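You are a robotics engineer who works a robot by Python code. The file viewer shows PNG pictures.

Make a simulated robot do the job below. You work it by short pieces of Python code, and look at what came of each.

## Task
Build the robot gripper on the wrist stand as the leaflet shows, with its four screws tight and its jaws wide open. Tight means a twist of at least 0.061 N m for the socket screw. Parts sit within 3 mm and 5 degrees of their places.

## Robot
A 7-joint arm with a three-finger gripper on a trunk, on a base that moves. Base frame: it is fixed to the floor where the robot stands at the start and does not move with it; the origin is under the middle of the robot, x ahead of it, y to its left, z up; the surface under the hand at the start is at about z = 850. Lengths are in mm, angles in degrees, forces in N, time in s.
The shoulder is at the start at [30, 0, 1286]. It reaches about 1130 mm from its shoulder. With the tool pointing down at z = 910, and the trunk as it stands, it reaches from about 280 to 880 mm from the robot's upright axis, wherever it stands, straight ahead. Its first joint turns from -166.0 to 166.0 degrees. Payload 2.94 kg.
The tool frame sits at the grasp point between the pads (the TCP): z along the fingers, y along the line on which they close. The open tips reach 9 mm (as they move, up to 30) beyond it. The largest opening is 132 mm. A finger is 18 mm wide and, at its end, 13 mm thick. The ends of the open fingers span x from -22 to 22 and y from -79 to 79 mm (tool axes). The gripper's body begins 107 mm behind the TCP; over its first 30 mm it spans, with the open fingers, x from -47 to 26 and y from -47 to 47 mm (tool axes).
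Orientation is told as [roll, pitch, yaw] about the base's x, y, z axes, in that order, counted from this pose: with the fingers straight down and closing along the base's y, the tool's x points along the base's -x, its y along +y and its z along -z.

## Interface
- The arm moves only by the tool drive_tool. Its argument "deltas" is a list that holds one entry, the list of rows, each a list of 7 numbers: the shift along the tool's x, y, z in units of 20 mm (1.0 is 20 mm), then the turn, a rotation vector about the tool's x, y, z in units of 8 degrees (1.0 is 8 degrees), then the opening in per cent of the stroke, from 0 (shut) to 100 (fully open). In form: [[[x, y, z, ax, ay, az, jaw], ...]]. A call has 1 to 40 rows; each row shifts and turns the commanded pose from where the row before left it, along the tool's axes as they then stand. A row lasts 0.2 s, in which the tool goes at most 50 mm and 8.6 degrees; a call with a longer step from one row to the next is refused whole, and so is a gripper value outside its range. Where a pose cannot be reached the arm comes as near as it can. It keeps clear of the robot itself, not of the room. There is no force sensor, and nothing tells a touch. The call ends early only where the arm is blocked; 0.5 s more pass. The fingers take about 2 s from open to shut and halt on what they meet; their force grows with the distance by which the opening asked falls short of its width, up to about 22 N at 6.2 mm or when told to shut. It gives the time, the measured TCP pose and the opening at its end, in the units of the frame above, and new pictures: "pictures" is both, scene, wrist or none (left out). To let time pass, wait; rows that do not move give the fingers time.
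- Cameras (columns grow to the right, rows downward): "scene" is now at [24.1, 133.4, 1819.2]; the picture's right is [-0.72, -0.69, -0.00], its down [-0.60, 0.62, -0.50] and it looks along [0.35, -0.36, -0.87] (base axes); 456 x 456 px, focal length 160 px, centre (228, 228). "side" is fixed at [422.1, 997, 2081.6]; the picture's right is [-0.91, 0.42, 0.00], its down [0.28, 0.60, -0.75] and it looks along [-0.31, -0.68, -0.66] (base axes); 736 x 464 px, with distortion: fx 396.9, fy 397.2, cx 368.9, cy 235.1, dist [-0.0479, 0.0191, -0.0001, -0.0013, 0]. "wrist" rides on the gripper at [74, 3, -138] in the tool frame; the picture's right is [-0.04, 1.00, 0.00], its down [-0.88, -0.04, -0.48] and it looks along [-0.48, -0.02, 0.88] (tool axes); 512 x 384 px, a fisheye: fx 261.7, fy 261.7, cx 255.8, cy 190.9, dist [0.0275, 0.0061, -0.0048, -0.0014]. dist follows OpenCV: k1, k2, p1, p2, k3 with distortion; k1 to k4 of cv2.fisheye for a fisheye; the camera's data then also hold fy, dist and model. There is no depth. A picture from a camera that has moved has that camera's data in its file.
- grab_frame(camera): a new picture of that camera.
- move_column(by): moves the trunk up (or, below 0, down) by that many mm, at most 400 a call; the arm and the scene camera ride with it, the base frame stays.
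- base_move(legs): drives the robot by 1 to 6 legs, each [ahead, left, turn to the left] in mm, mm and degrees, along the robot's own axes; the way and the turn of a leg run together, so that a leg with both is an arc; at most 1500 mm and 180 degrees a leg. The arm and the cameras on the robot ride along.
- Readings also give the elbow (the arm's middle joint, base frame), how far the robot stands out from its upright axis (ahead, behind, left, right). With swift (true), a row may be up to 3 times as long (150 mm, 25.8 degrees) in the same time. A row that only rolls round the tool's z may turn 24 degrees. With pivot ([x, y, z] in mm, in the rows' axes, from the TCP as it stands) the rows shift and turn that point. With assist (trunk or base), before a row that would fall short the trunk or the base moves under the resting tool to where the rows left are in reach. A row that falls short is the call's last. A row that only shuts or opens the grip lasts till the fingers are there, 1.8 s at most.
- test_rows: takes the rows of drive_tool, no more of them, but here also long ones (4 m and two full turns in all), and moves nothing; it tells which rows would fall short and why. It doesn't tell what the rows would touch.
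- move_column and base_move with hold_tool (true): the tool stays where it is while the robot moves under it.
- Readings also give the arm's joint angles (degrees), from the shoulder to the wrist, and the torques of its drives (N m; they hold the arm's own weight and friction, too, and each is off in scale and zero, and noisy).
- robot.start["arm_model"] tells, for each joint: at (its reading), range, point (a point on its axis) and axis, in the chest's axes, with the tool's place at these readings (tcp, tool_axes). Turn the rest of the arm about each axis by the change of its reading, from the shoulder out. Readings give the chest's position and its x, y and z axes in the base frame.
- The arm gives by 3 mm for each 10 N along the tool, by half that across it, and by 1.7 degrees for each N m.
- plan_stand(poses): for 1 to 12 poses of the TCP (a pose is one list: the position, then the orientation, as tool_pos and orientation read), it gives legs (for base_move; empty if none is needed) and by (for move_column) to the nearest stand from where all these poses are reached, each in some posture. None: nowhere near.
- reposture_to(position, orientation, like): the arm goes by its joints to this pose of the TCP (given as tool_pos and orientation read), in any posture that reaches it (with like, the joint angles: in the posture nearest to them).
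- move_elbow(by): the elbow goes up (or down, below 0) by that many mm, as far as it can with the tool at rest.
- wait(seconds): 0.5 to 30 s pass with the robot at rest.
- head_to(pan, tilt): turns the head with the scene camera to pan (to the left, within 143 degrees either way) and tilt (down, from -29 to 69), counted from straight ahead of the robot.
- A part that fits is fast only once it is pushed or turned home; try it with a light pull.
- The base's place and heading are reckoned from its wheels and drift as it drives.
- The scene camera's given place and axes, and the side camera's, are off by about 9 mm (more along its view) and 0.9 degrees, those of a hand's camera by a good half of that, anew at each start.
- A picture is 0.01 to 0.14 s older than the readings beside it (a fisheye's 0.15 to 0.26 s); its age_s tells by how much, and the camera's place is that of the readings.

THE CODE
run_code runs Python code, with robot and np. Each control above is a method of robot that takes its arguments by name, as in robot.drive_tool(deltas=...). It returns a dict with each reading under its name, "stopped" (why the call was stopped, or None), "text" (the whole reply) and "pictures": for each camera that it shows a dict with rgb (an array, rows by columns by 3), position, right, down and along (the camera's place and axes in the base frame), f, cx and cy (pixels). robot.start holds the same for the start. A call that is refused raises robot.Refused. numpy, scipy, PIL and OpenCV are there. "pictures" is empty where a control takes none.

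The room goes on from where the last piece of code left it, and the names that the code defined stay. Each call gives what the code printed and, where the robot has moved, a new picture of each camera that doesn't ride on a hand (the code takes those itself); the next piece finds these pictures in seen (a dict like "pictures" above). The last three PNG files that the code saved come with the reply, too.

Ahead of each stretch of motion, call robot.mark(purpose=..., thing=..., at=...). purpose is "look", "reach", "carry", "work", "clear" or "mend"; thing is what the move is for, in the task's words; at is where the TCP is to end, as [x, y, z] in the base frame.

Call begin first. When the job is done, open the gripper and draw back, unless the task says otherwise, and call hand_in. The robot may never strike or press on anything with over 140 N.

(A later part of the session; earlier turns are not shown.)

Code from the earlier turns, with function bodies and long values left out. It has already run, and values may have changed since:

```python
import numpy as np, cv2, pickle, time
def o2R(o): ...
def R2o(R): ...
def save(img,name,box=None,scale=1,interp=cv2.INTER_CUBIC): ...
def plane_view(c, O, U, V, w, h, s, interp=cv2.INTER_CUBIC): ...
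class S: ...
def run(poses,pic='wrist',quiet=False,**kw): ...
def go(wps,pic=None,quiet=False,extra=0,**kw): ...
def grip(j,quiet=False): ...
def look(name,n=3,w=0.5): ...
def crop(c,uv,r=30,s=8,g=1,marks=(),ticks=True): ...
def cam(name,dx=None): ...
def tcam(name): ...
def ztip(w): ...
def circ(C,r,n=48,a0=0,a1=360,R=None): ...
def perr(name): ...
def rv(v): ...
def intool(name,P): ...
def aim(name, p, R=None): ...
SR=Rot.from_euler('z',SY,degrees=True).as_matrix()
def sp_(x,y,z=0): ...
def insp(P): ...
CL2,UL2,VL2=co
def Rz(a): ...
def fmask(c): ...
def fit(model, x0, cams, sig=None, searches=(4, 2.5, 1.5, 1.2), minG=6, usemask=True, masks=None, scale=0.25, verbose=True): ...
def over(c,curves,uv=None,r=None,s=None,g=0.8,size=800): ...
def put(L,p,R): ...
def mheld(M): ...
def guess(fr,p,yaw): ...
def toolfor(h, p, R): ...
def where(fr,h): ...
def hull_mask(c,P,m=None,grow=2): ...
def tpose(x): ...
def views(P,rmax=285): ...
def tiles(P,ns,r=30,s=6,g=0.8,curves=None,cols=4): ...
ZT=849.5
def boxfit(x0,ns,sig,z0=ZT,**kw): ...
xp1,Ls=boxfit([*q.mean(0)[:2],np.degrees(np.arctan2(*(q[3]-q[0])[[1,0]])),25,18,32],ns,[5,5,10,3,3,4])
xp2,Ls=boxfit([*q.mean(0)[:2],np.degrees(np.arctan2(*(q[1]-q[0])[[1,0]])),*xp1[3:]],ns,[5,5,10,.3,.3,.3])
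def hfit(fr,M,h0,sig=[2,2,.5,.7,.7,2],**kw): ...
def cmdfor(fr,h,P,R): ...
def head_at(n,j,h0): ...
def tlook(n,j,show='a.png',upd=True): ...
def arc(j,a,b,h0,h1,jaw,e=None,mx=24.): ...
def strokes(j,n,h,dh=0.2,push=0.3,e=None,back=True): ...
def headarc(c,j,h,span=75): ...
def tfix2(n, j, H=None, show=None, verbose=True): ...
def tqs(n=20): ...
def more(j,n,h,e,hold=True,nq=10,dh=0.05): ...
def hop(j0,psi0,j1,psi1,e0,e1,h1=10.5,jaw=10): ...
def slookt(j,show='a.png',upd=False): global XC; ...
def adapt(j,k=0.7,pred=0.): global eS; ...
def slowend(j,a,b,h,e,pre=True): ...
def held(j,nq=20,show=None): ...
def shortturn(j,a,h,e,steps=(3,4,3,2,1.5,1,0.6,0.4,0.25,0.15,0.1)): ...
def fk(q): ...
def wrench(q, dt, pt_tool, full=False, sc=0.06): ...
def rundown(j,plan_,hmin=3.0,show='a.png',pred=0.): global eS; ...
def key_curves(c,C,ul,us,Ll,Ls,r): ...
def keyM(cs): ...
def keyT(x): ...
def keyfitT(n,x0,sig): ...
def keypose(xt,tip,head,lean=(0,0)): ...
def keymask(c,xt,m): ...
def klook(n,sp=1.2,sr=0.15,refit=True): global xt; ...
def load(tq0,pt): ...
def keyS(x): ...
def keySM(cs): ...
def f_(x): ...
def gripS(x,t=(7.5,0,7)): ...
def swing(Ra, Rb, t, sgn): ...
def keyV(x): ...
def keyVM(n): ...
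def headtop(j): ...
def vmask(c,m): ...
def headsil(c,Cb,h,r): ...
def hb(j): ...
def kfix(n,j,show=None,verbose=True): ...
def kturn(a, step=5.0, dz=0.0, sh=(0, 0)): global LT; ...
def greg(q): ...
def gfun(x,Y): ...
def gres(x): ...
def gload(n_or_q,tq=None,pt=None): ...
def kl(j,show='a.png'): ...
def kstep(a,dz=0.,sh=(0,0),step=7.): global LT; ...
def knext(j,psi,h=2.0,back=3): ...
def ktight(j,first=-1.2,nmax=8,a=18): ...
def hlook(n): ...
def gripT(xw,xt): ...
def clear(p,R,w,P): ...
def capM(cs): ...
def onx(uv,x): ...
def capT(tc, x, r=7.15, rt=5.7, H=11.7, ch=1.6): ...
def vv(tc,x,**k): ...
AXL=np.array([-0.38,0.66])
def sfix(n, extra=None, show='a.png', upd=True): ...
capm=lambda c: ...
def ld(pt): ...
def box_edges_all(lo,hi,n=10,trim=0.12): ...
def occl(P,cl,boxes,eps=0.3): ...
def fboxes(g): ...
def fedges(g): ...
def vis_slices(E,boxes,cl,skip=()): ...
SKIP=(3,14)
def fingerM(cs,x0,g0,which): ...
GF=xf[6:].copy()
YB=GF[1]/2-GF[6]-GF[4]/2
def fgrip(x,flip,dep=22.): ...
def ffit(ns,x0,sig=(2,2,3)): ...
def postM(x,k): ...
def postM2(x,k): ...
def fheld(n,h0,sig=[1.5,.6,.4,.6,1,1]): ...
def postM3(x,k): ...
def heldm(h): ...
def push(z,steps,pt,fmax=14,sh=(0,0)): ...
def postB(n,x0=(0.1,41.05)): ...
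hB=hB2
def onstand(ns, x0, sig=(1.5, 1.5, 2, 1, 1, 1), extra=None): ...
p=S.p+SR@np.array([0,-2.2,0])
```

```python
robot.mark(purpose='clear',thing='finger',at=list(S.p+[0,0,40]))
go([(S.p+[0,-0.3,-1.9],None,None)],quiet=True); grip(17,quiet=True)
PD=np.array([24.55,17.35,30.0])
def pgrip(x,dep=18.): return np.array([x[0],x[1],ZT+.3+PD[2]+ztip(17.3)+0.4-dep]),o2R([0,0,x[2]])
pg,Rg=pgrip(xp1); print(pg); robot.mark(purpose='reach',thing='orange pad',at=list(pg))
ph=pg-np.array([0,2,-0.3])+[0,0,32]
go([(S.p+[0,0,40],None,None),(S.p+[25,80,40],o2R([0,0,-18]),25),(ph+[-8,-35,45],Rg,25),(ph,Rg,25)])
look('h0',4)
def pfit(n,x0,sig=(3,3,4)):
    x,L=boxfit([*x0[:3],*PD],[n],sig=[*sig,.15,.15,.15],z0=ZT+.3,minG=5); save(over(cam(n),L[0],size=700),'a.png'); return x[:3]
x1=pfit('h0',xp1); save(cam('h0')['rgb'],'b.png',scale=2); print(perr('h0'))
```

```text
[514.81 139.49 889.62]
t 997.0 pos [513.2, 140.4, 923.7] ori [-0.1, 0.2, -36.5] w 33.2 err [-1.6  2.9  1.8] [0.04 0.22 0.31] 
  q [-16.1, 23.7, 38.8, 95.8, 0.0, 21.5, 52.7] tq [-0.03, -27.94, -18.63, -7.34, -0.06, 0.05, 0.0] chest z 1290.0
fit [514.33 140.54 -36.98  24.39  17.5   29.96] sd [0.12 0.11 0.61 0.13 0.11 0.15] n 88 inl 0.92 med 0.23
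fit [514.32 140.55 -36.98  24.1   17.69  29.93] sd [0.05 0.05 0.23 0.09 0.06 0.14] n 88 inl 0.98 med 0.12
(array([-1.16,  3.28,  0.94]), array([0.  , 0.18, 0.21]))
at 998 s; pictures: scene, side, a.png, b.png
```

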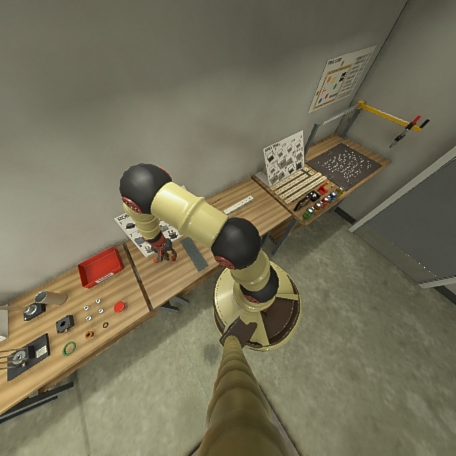

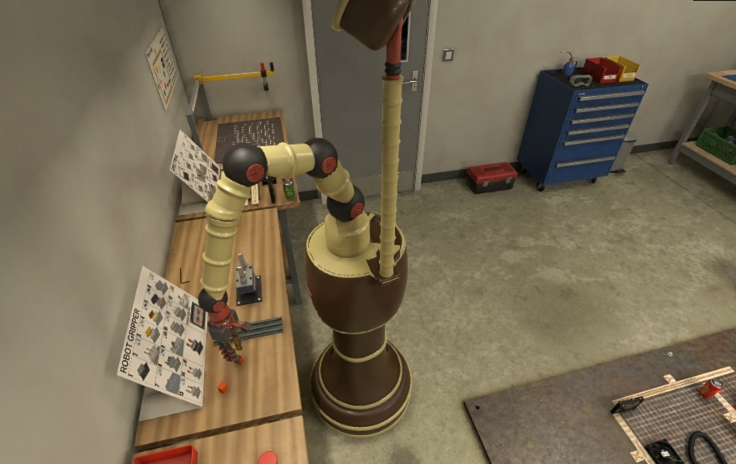

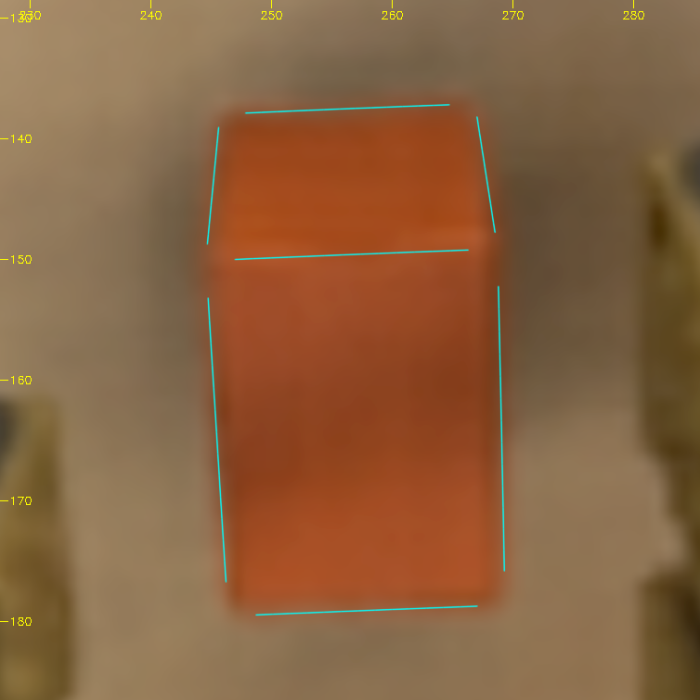

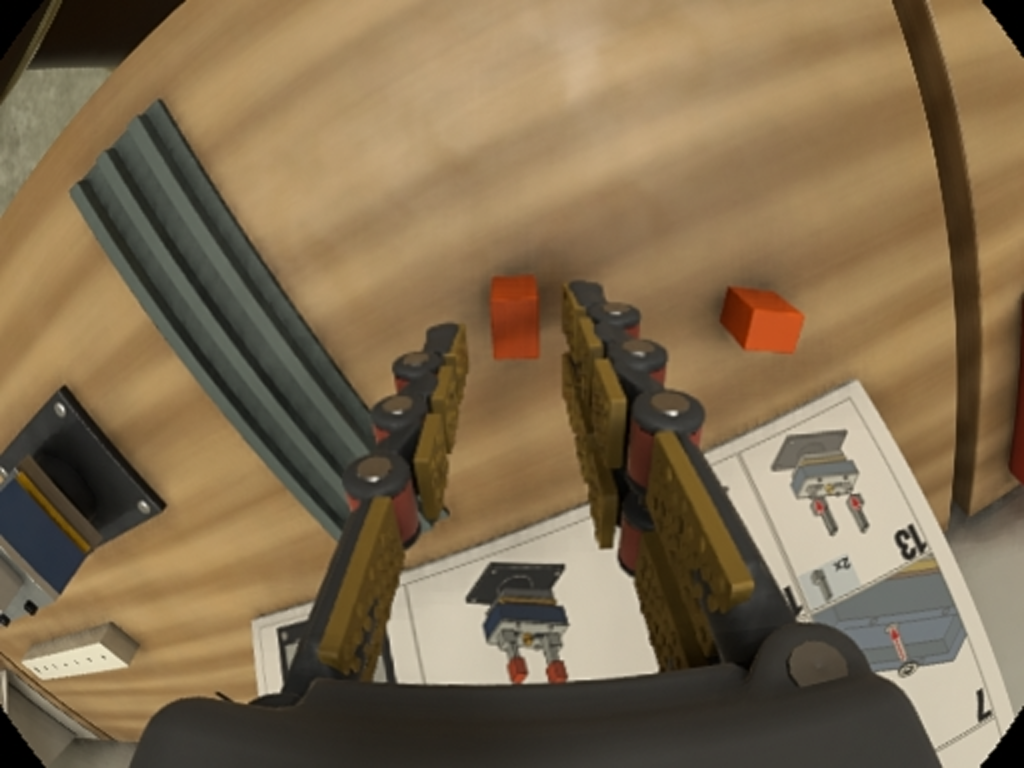

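```python
def pheld(n,h0,sig=[1.5,.6,.3,.4,.4,.6]):
    tc=tcam(n); t,Q=tpose(np.array(h0)); bx=[([-PD[0]/2,-PD[1]/2,0],[PD[0]/2,PD[1]/2,PD[2]])]; E=box_edges_all(*bx[0],12)
    Mh=[E[i][s] for i,s in vis_slices(E,bx,(tc['position']-t)@Q)]
    h=hfit(n,Mh,h0,sig=sig,searches=(2.5,1.5,1.2),minG=4); save(over(tc,mheld(Mh)(h),size=700),'a.png'); return h
def padpick(n0,x1,pre):
    pg,Rg=pgrip(x1); pc,Rc=aim(n0,pg,Rg)
    go([(pc+[0,0,20],Rc,20),(pc,Rc,20)],v=11,acc=5)
    look(pre+'1',4); x2=pfit(pre+'1',x1); d=intool(pre+'1',pgrip(x2)[0]); print(d)
    if np.linalg.norm(d)>3.5: return None
    if np.abs(d[:2]).max()>0.7: run([(S.p+S.R@(d*[0.8,0.8,0.5]),S.R,16)],pic=None,quiet=True)
    grip(0); print(ld([0,0,20])); look(pre+'2',4)
    h0=guess(pre+'2',[x2[0],x2[1],ZT+.3],x2[2]); print(h0); return pheld(pre+'2',h0)
hP=padpick('h0',x1,'h')
```

```text
t 998.9 pos [515.9, 138.7, 888.5] ori [0.0, -0.4, -37.2] w 26.2 err [ 0.4  1.4 -0.2] [-0.24 -0.14 -0.01] 
  q [-16.0, 27.2, 40.2, 93.8, -0.9, 18.2, 54.0] tq [0.28, -29.35, -18.17, -6.6, -0.16, -0.22, 0.0] chest z 1290.0
fit [515.57 140.53 -38.23  24.39  17.4   29.93] sd [0.1  0.09 0.5  0.12 0.1  0.14] n 96 inl 0.95 med 0.15
fit [515.57 140.51 -38.29  24.18  17.45  29.79] sd [0.05 0.04 0.19 0.08 0.05 0.11] n 96 inl 0.96 med 0.10
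[ 0.89  0.89 -0.55]
t 1000.9 pos [514.8, 138.1, 889.2] ori [0.3, -0.5, -37.1] w 17.9 err [-0.5 -0.2  0.3] [-0.06 -0.4   0.09] 
  q [-16.0, 27.0, 40.3, 94.0, -0.5, 17.9, 53.6] tq [0.1, -28.55, -17.73, -6.57, 0.03, -0.08, 0.04] chest z 1290.0
[ 0.2  -0.21  0.43  0.04]
[ 0.89  1.39 39.35  0.34  0.47  1.13]
fit [ 0.99 -0.34 39.86  0.26  0.01  0.74] sd [0.12 0.15 0.25 0.37 0.18 0.44] n 43 inl 0.88 med 0.17
at 1001 s; pictures: scene, side, a.png
```

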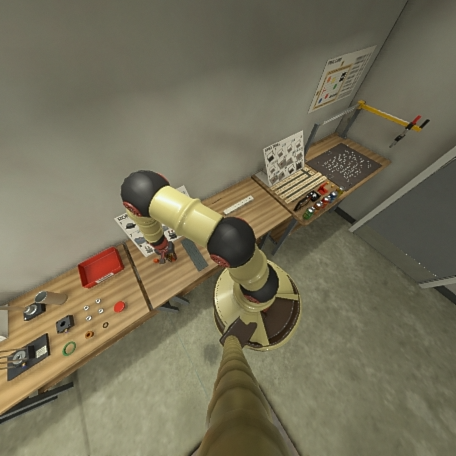

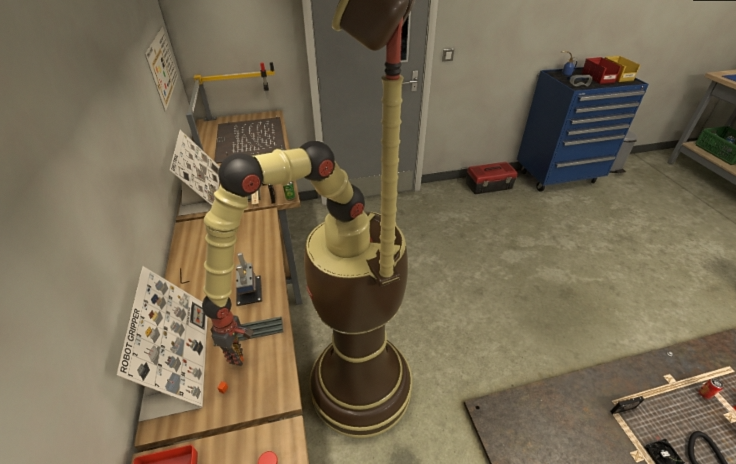

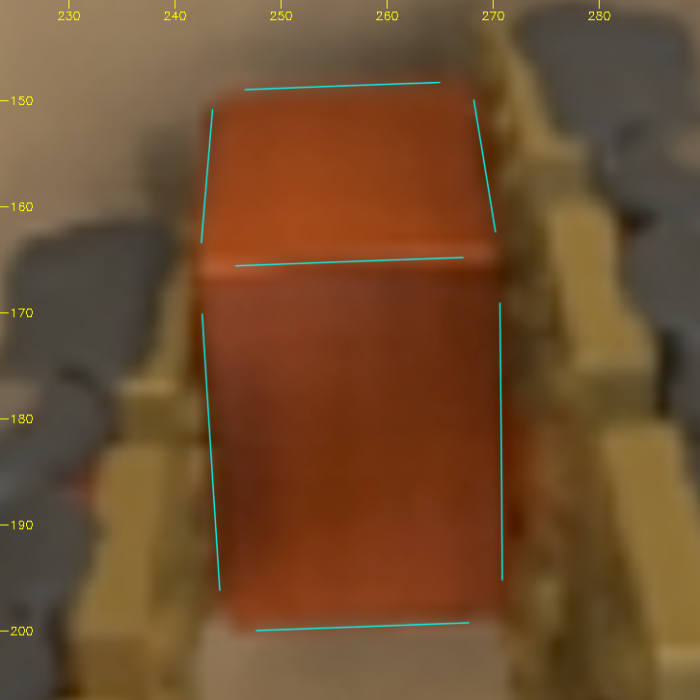

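```python
hP=np.array([1.0,-0.1,39.7,0.1,0.15,0.3]); XA=np.array([-1.1,-40.7,47.15,0.8,0.66,-1.0]); XB=np.array([0.84,42.5,47.9,0,0.2,179.5])
def btop(x):
    R=SR@rv([x[3],x[4],0])@Rz(x[5]); return sp_(*x[:3])+R@np.array([0,YB,GF[5]]),(R if abs(x[5])<90 else R@Rz(180))
T_,RT_=btop(XA); pt,Rt=toolfor(hP,T_+RT_[:,2]*8,RT_); p=pt-np.array([-0.1,2.0,0]); print(insp(T_),R2o(Rt))
robot.mark(purpose='carry',thing='orange pad',at=list(pt-[0,0,33]))
go([(S.p+[0,0,70],None,None),(S.p+[-45,-110,200],o2R([0,0,-20]),None),(p+SR@np.array([5,50,32]),Rt,None),(p+[0,0,20],Rt,None),(p,Rt,None)])
def fhulls(x):
    R=SR@rv([x[3],x[4],0])@Rz(x[5]); return [np.array([[a,b,d] for a in(lo[0],hi[0]) for b in(lo[1],hi[1]) for d in(lo[2],hi[2])])@R.T+sp_(*x[:3]) for lo,hi in fboxes(GF)]
def padhull(h):
    t,Q=tpose(h); V=np.array([[a*PD[0]/2,b*PD[1]/2,d*PD[2]] for a in(-1,1) for b in(-1,1) for d in(0,1)])
    return lambda c:[(V@Q.T+t)@c['R'].T+c['P']]
STAT=[]
def allm(h): return lambda c:padhull(h)(c)+fhulls(XA)+fhulls(XB)+[np.vstack([circ(sp_(*AXL,z),7.6,12) for z in(46,61)])]+STAT
look('h3',4); hP2=pheld('h3',hP,[1,.4,.15,.3,.3,.4]); save(cv2.imread('a.png')[...,::-1],'b.png'); c=sfix('h3',allm(hP2)); print(where('h3',hP2))
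xa_,L=onstand(['h3'],XA,[1,1,.15,.7,.7,1],padhull(hP2)); xb2,L2=onstand(['h3'],XB,[1,1,.5,.7,.7,1],padhull(hP2)); save(over(c,L+L2,size=1000),'c.png'); print(insp(btop(xa_)[0]),insp(btop(xb2)[0]))
```

```text
[ -0.11 -35.9  123.89] [  0.89   0.52 -12.13]
t 1005.6 pos [403.2, -205.1, 1071.3] ori [0.9, 0.6, -12.0] w 17.9 err [-1.9  0.9 -1.9] [0.02 0.08 0.13] 
  q [29.3, 1.5, 34.8, 111.8, 1.5, 32.5, -18.5] tq [-0.29, -18.82, -18.08, -10.43, -0.07, -0.02, 0.05] chest z 1290.9
fit [ 0.81 -0.52 39.83  0.12 -0.1   0.24] sd [0.08 0.11 0.15 0.28 0.18 0.35] n 40 inl 0.88 med 0.17
h3 dx [0.34 0.92 0.26 0.03 0.   0.01] err [-1.25  2.27 -1.44] [0.11 0.04 0.06]
(array([ -1.06, -36.34, 130.31]), array([ 0.87,  0.48, -0.87]))
fit [ -1.07 -40.66  47.16  -0.44   0.32  -1.75] sd [0.1  0.11 0.15 0.12 0.26 0.45] n 86 inl 0.90 med 0.13
fit [  0.67  42.49  47.07  -0.64   0.2  178.99] sd [0.11 0.14 0.4  0.1  0.09 0.27] n 168 inl 0.85 med 0.19
[ -0.46 -34.2  123.78] [  0.84  37.48 123.8 ]
at 1006 s; pictures: scene, side, b.png, a.png, c.png
```

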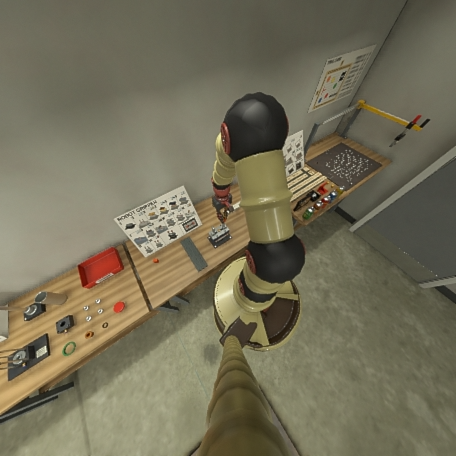

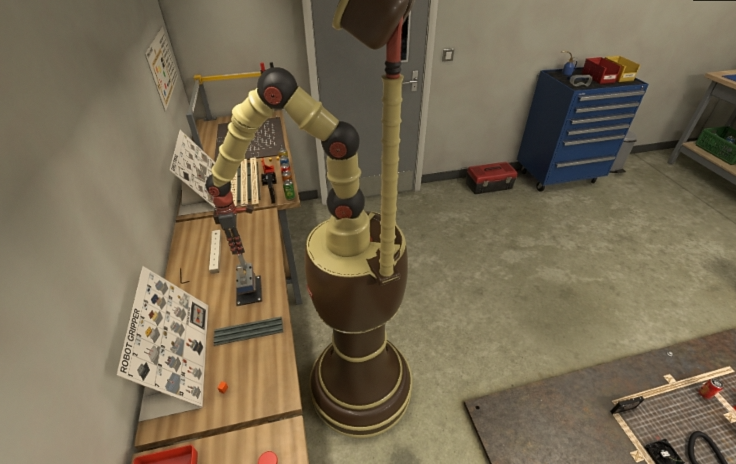

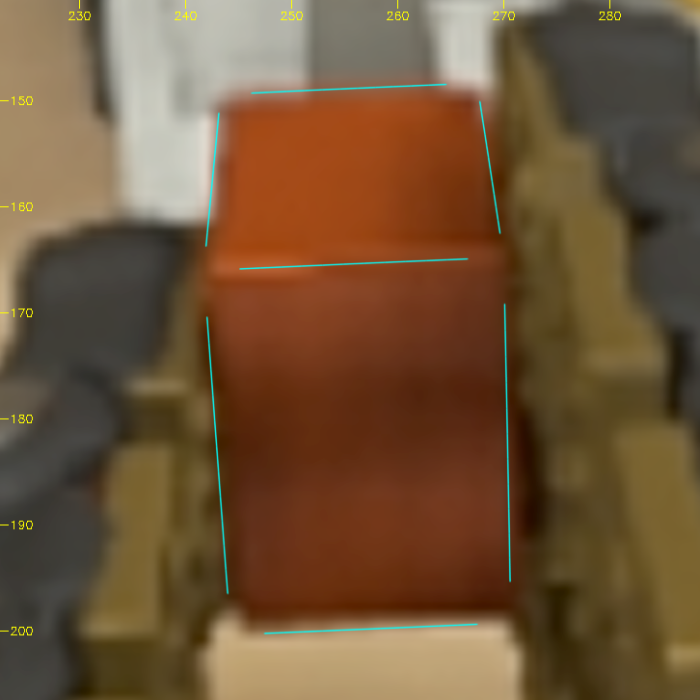

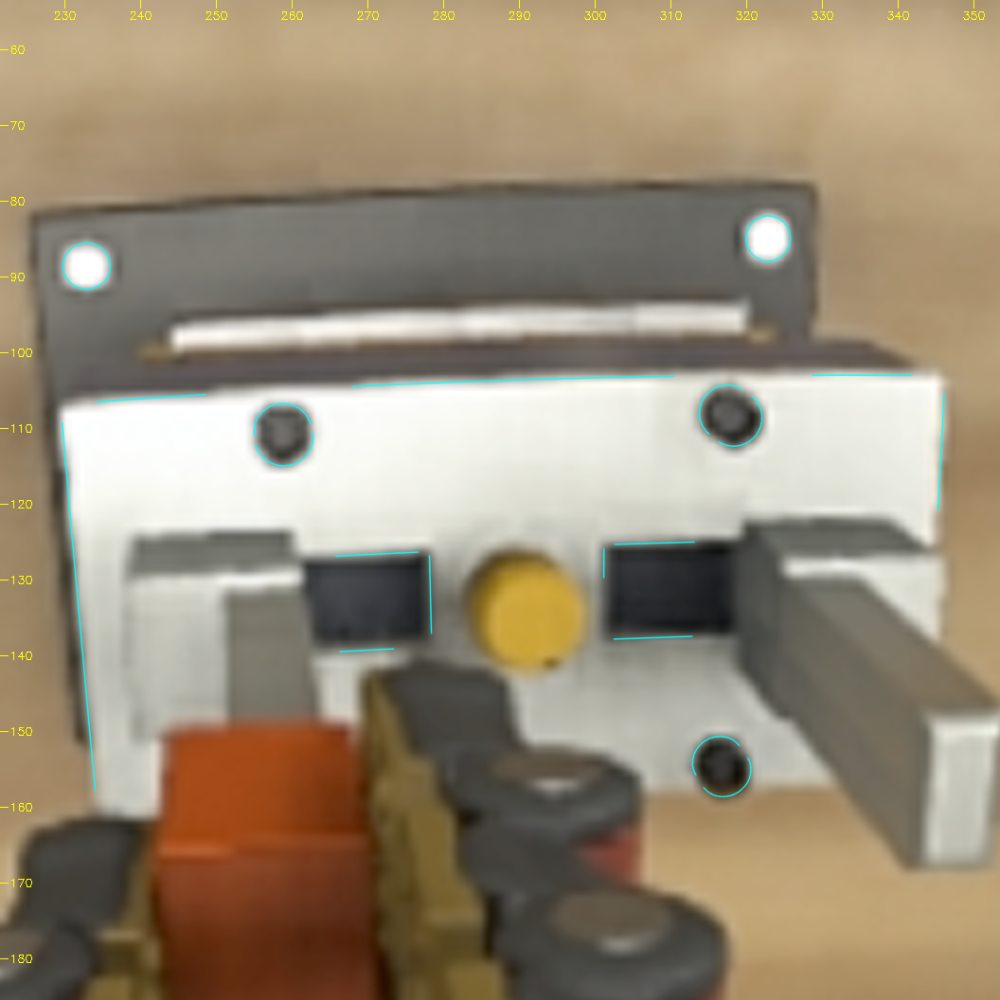

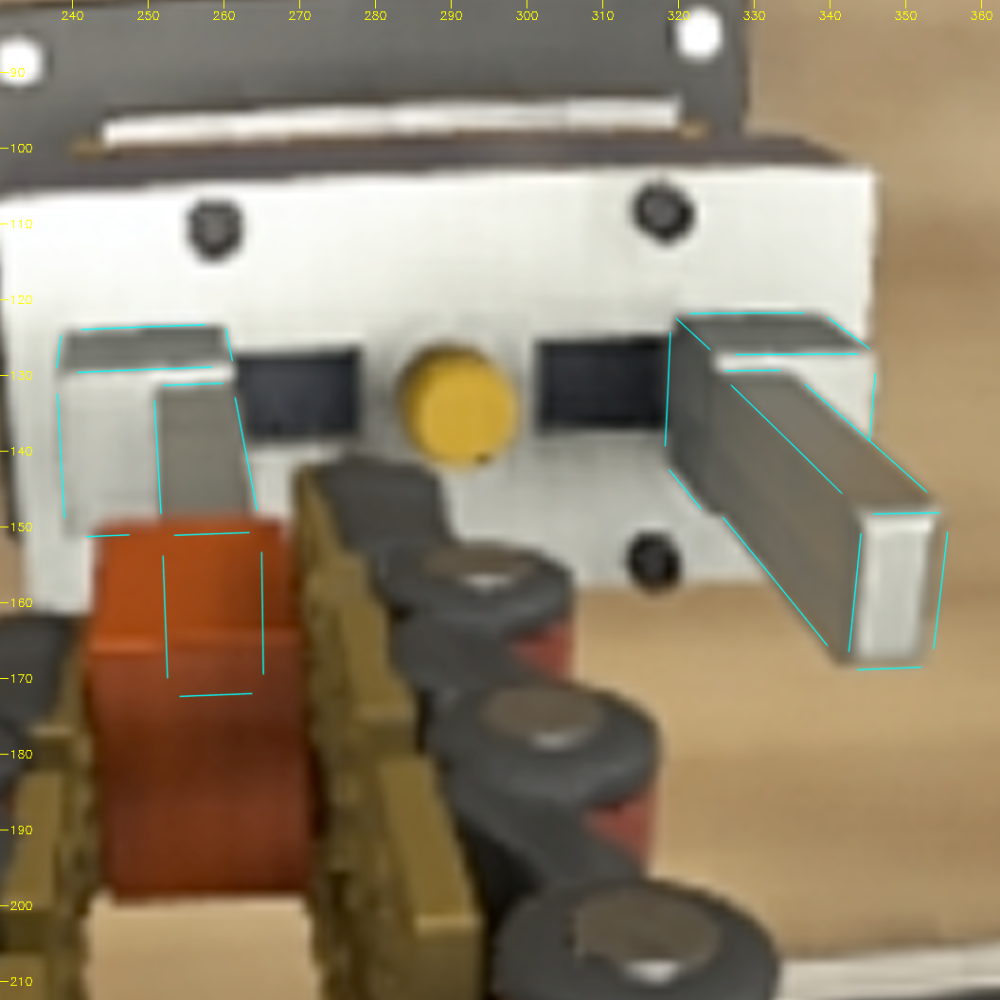

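```python
hP=np.array([0.85,-0.35,39.8,0.1,0,0.25]); XA=np.array([-1.07,-40.66,47.15,-0.3,0.3,-1.3]); XB=np.array([0.7,42.5,47.3,0,0,179.2])
T_,RT_=btop(XA); print(insp(T_)); pc,Rc=cmdfor('h3',hP,T_+[0,0,2.5]+SR@np.array([0,-0.2,0]),RT_)
go([(pc,Rc,None),(pc+[0,0,-6.5],Rc,None)],v=1.7,acc=1.7,blend=0.8); print(ld(hP[:3]))
c=sfix('h4',allm(hP)); print(where('h4',hP),gload('h4',pt=hP[:3]))
```

```text
[ -0.54 -34.39 123.78]
t 1007.7 pos [404.8, -202.0, 1065.4] ori [-0.4, 0.3, -12.2] w 17.9 err [-1.2  1.8  2.8] [-0.08  0.09  0.35] 
  q [28.3, 2.0, 35.3, 111.6, -0.6, 31.3, -15.6] tq [0.16, -16.01, -14.26, -8.04, -0.22, -0.66, -0.07] chest z 1290.7
[-1.48  1.6  10.67 -0.08]
h4 dx [ 0.49 -0.17  0.51  0.07  0.06 -0.04] err [-0.34  1.72  3.08] [0.07 0.28 0.32]
(array([  0.31, -35.01, 124.3 ]), array([-0.39,  0.52, -1.04])) [-2.15  1.71  9.8   0.04]
at 1008 s; pictures: scene, side, a.png
```

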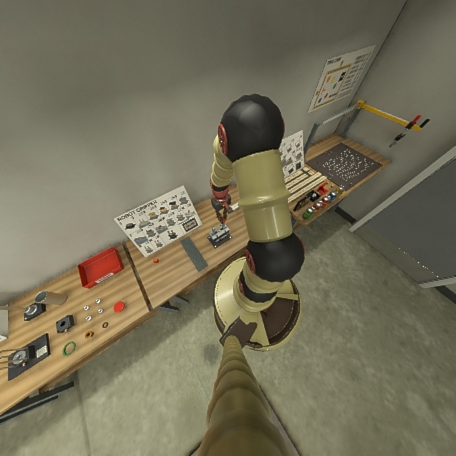

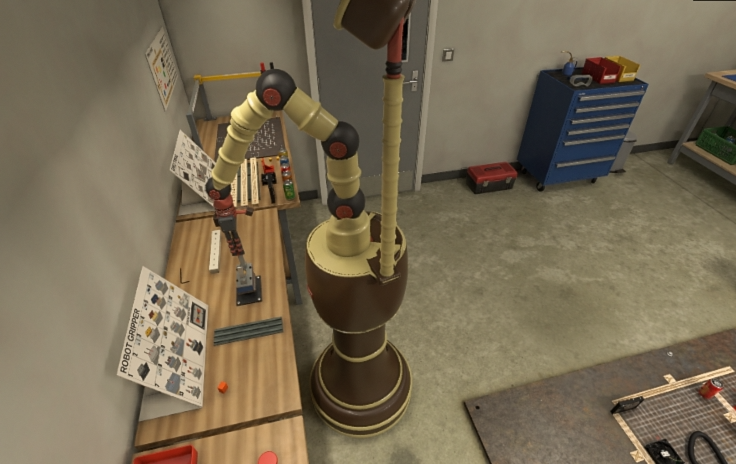

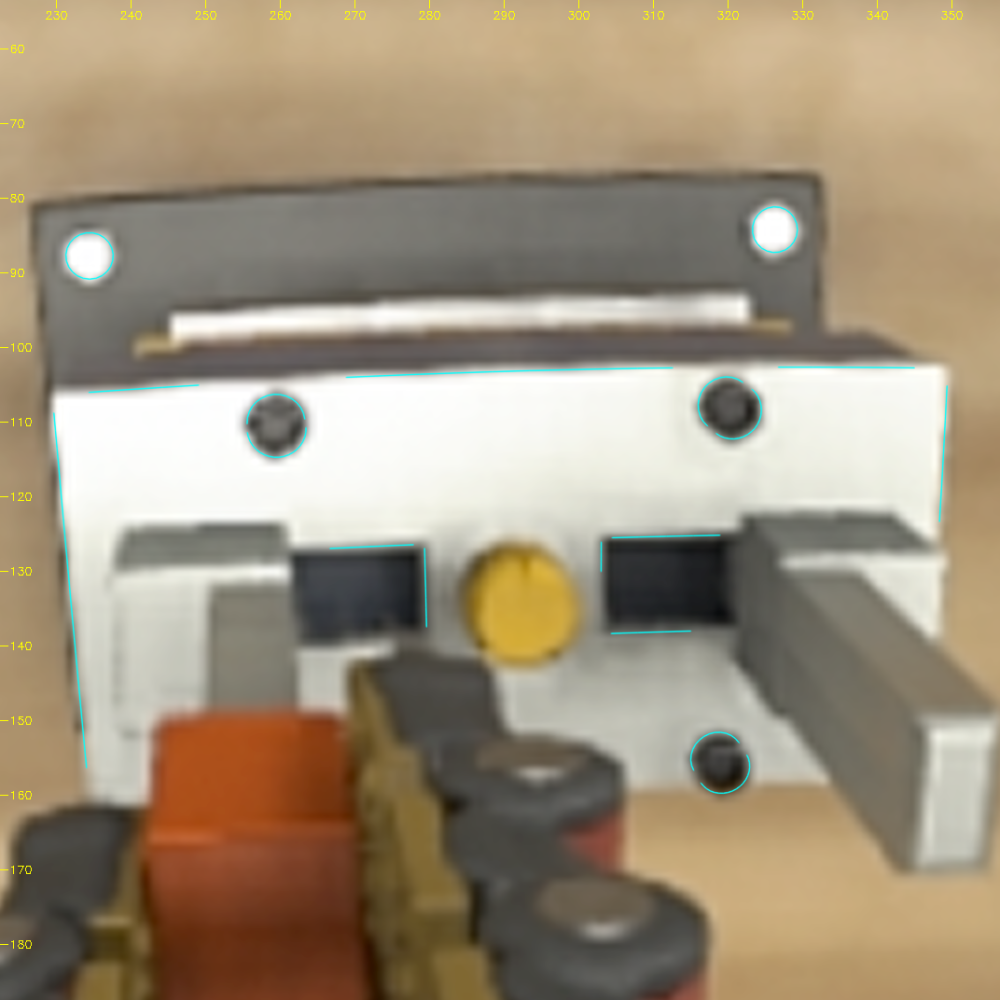

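```python
p=S.p+[0,0,4.8]
go([(p,None,None),(p+SR@np.array([-0.7,0,0]),None,None)],v=1.8,acc=1.8,blend=0.2); print(ld(hP[:3]))
c=sfix('h5',allm(hP)); print(where('h5',hP),gload('h5',pt=hP[:3]))
for n in('h4','h5'):
    xa_,L=onstand([n],XA,[1,1,.15,.7,.7,1],padhull(hP)); print(insp(btop(xa_)[0]))
save(np.hstack([crop(cam(n),(256,145),26,9,0.8) for n in('h3','h4','h5')]),'b.png')
```

```text
t 1009.5 pos [404.9, -203.3, 1068.0] ori [-0.3, 0.2, -12.0] w 17.9 err [-0.4  0.3  0.6] [-0.01 -0.03  0.55] 
  q [28.4, 1.5, 35.2, 112.1, -0.5, 31.2, -15.8] tq [0.78, -18.27, -17.95, -9.76, -0.11, 0.14, 0.08] chest z 1291.2
[0.77 0.72 0.1  0.09]
h5 dx [ 0.95  0.33 -0.01  0.04  0.02 -0.04] err [-0.13  1.56 -0.1 ] [0.1  0.07 0.4 ]
(array([ -0.02, -35.09, 125.92]), array([-0.32,  0.32, -0.96])) [-0.2  -0.1  -0.08 -0.03]
fit [ -1.04 -40.9   47.18  -0.29   0.22  -2.43] sd [0.1  0.11 0.15 0.12 0.25 0.45] n 86 inl 0.90 med 0.11
[ -0.5  -34.65 123.82]
fit [ -0.85 -41.02  47.18  -0.39   0.07  -2.09] sd [0.1  0.11 0.15 0.11 0.25 0.47] n 85 inl 0.87 med 0.11
[ -0.54 -34.63 123.81]
at 1010 s; pictures: scene, side, a.png, b.png
```

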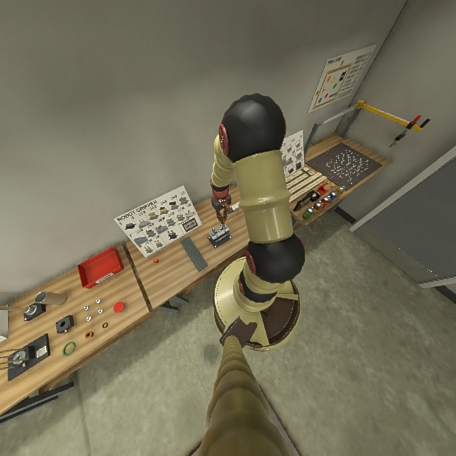

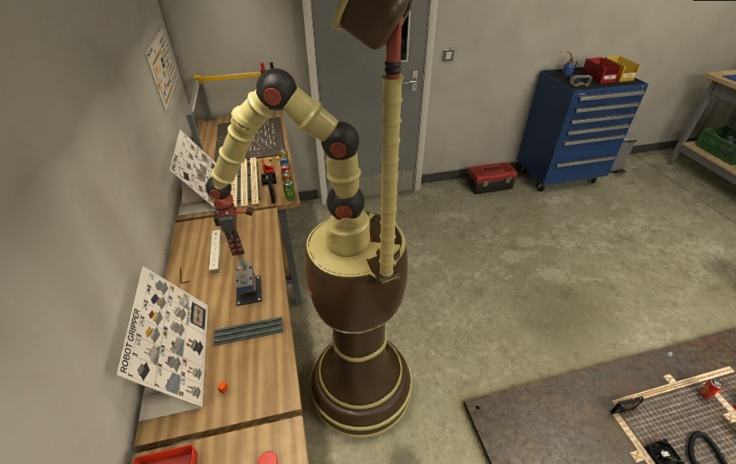

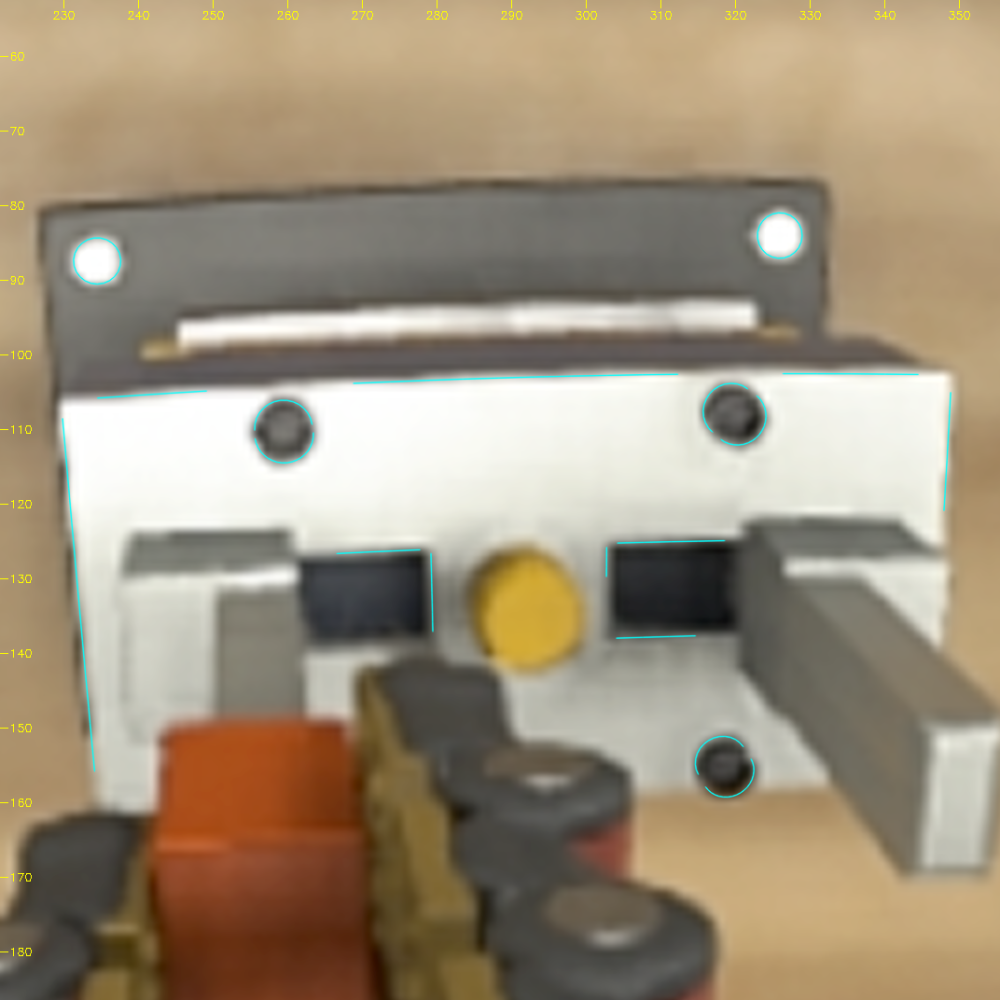

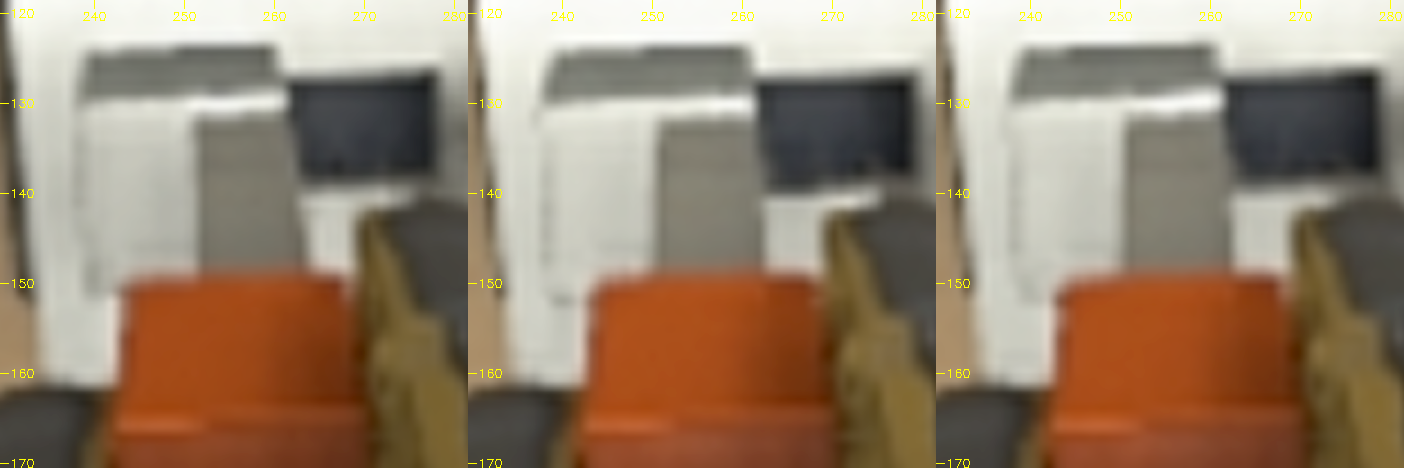

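```python
p=S.p+SR@np.array([-0.9,0.35,0]); R=Rz(-0.5)@S.R
go([(p,R,None),(p+[0,0,-3.8],R,None)],v=1.2,acc=1.2,blend=0.2); print(ld(hP[:3]))
c=sfix('h6',allm(hP)); print(where('h6',hP),gload('h6',pt=hP[:3]))
save(np.hstack([crop(cam(n),(256,145),26,9,0.8) for n in('h4','h5','h6')]),'b.png')
```

```text
t 1011.2 pos [405.4, -201.6, 1064.8] ori [-0.1, 0.4, -12.9] w 17.9 err [0.9 1.5 1.2] [0.23 0.12 0.14] 
  q [28.3, 1.9, 35.5, 111.9, -0.5, 30.8, -14.9] tq [-0.62, -19.82, -17.57, -9.94, -0.05, 0.08, 0.0] chest z 1291.2
[ 0.05 -0.37 -0.69 -0.04]
h6 dx [-0.2   0.06 -0.13 -0.    0.01 -0.06] err [0.2  1.67 0.27] [0.18 0.14 0.09]
(array([ -0.67, -34.49, 122.49]), array([-0.25,  0.41, -1.77])) [-0.24  0.11  0.1  -0.07]
at 1012 s; pictures: scene, side, a.png, b.png
```

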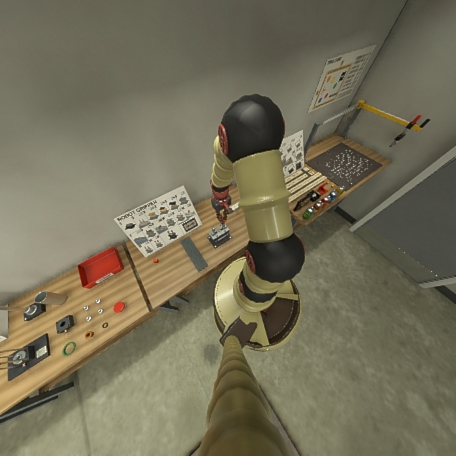

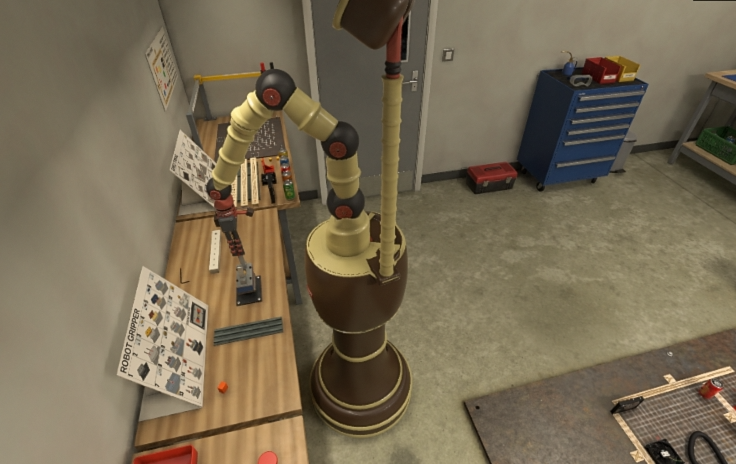

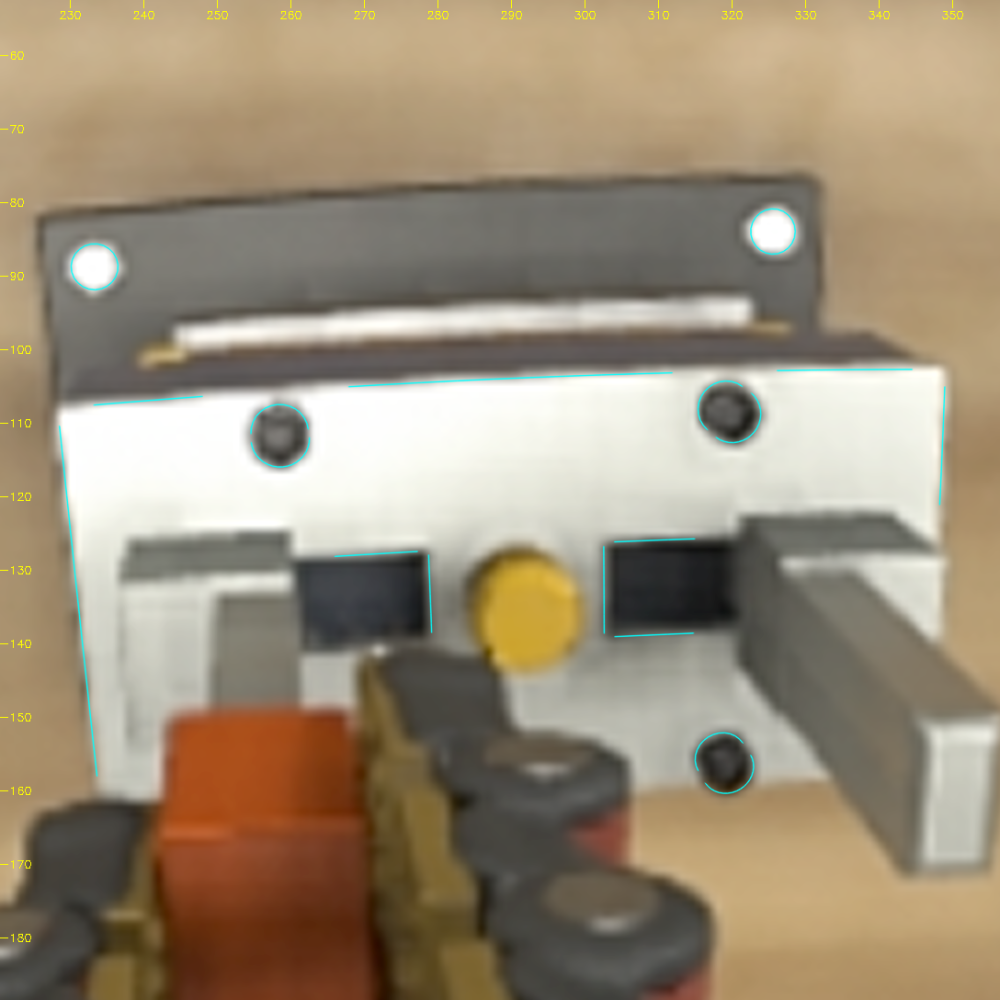

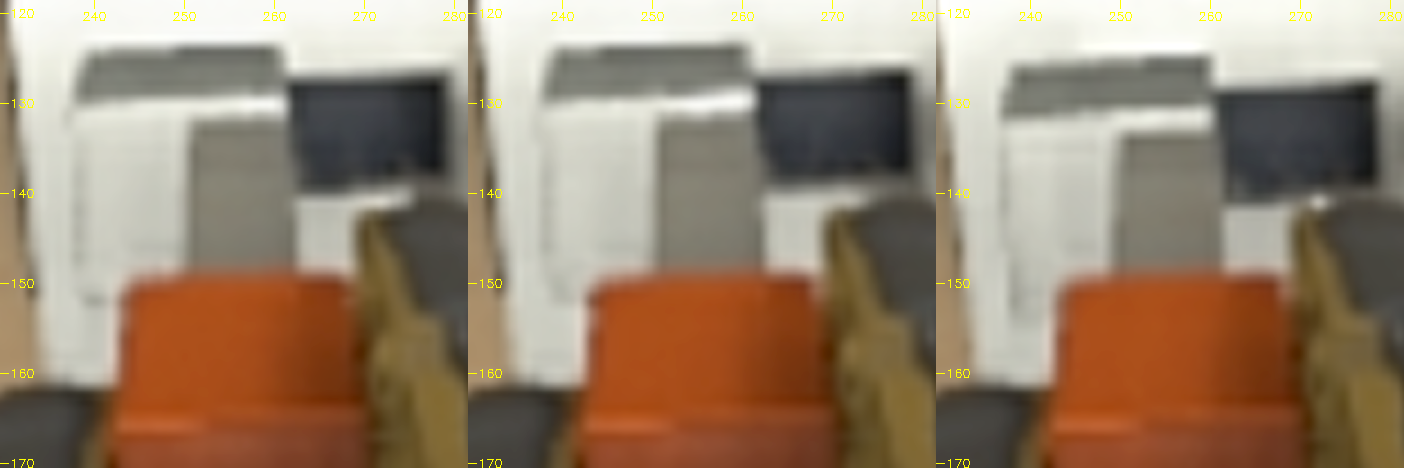

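```python
robot.mark(purpose='work',thing='orange pad',at=list(S.p-[0,0,25]))
z=push(122.3,(4,6,5,3.5,3,3,2.5,2.5,2,2),hP[:3],sh=(-0.3,-0.4),fmax=11)
c=sfix('h7',allm(hP)); print(where('h7',hP),gload('h7',pt=hP[:3])); save(cv2.imread('a.png')[...,::-1],'b.png'); h=pheld('h7',hP,[1,.4,1,.3,.3,.4])
```

```text
118.3 [ 0.18  0.02 -0.29 -0.01] [-1.52  1.93  0.09] 17.9
112.3 [-0.12 -0.8  -0.42 -0.04] [-1.82  1.53 -0.41] 17.9
107.3 [ 0.1   0.    0.9  -0.01] [-1.32  1.83 -0.01] 17.9
103.8 [-0.32 -0.28  0.26 -0.1 ] [-0.02  1.63 -2.21] 17.9
100.8 [ 0.4   0.33 -0.54 -0.06] [-1.02  2.33 -0.01] 17.9
97.8 [ 0.46 -1.32  6.12  0.  ] [-0.12  1.43  1.19] 17.9
95.3 [ 0.07  0.99 12.18  0.01] [-0.02  1.33  3.49] 17.9
h7 dx [ 0.05 -0.15 -0.33  0.05  0.04  0.  ] err [0.11 1.48 3.92] [ 0.03 -0.11  0.12]
(array([ -0.84, -35.17,  99.14]), array([-0.34,  0.13, -1.74])) [-0.64 -0.37 10.75 -0.02]
fit [ 0.34 -0.61 41.23  0.13  0.23  0.16] sd [0.16 0.11 0.38 0.28 0.18 0.32] n 42 inl 0.86 med 0.07
at 1018 s; pictures: scene, side, b.png, a.png
```

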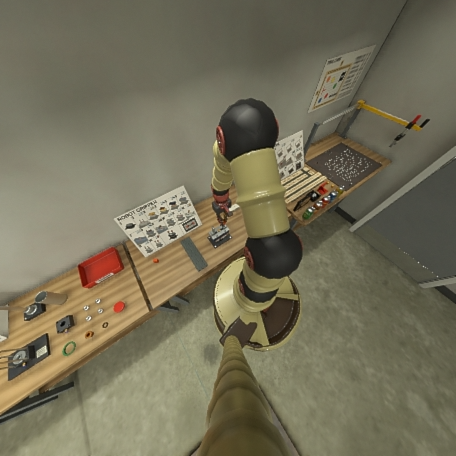

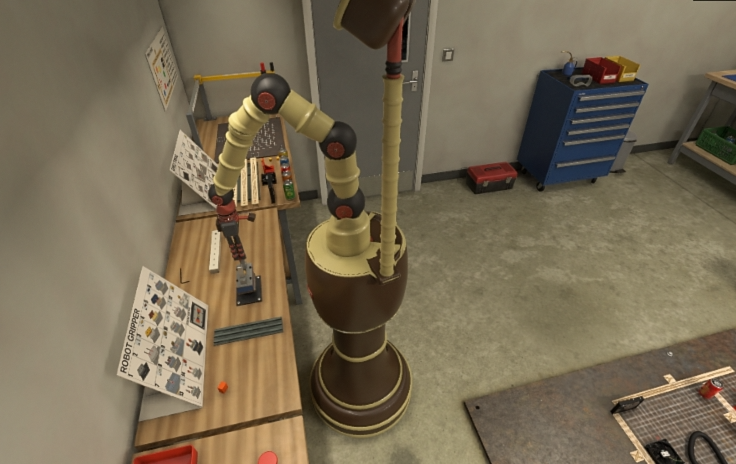

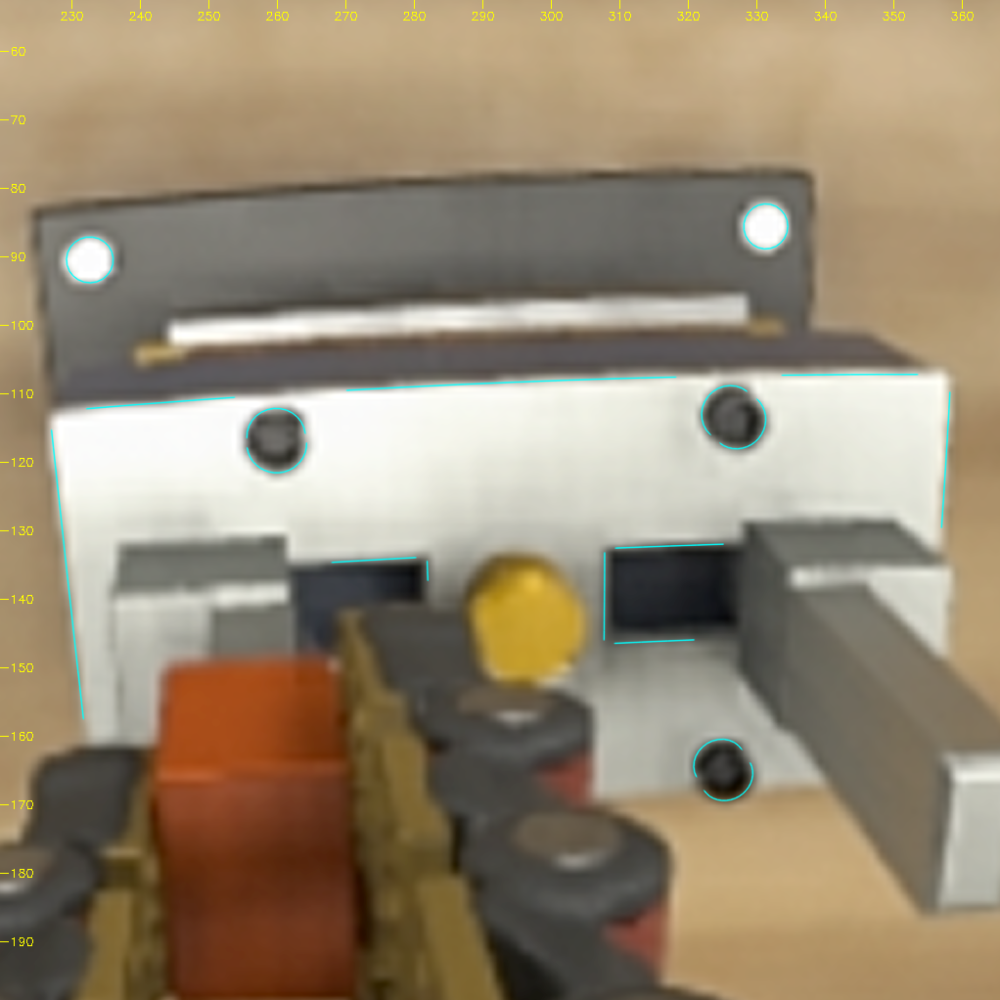

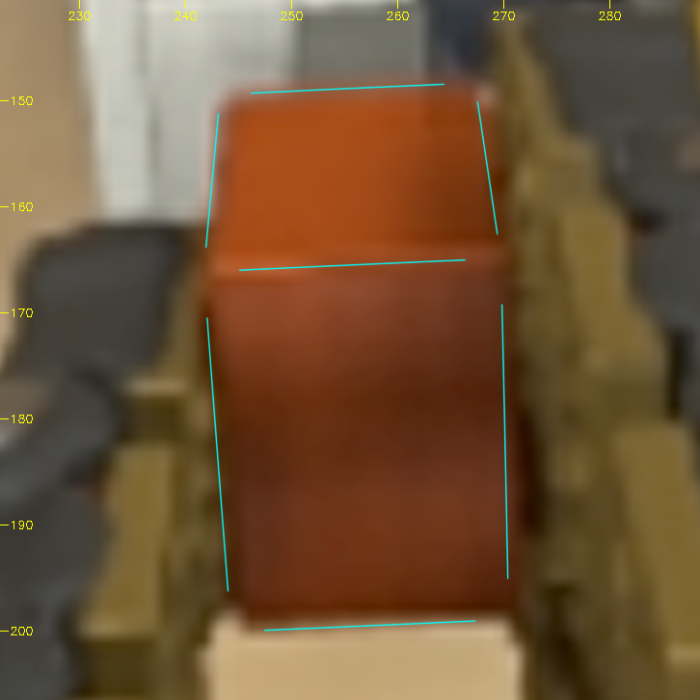

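```python
p=S.p+[0,0,-1.8]; go([(p,None,None)],v=1.5,acc=1.5,quiet=True); print(ld(hP[:3]),S.mp-S.p)
p2=p+[0,0,7.6]+SR@np.array([0,-1.3,0]); go([(p2,None,None)],v=2.2,acc=2); print(ld(hP[:3]))
c=sfix('h8',allm(hP)); print(where('h8',hP),gload('h8',pt=hP[:3]))
xa_,L=onstand(['h8'],XA,[1,1,.15,.7,.7,1],padhull(hP)); xb2,L2=onstand(['h8'],XB,[1,1,.3,.7,.7,1],padhull(hP)); print(insp(btop(xa_)[0]),insp(btop(xb2)[0]))
```

```text
[-1.74 -1.33 14.07 -0.03] [0.18 1.43 5.29]
t 1019.9 pos [404.6, -203.4, 1040.7] ori [0.0, 0.4, -12.9] w 17.9 err [ 0.7  1.3 -1.7] [0.33 0.1  0.14] 
  q [28.8, 3.7, 37.0, 111.4, -0.1, 28.1, -15.8] tq [1.86, -21.98, -17.77, -9.26, -0.64, 0.07, -0.14] chest z 1291.1
[ 2.    3.11 -2.43 -0.12]
h8 dx [-1.04 -0.31  0.06  0.06  0.06  0.02] err [-0.64  1.78 -0.76] [0.38 0.01 0.18]
(array([ -1.77, -36.1 , 100.26]), array([-0.03,  0.33, -1.68])) [ 2.4   3.26 -1.92  0.01]
fit [ -1.12 -41.44  47.15   0.03   0.3   -1.81] sd [0.1  0.13 0.15 0.32 0.25 0.46] n 65 inl 0.95 med 0.11
fit [  0.64  42.76  47.17   0.31   0.03 178.58] sd [0.09 0.1  0.27 0.09 0.07 0.24] n 146 inl 0.88 med 0.18
[ -0.54 -35.62 123.82] [  0.54  36.48 123.8 ]
at 1020 s; pictures: scene, side, a.png
```

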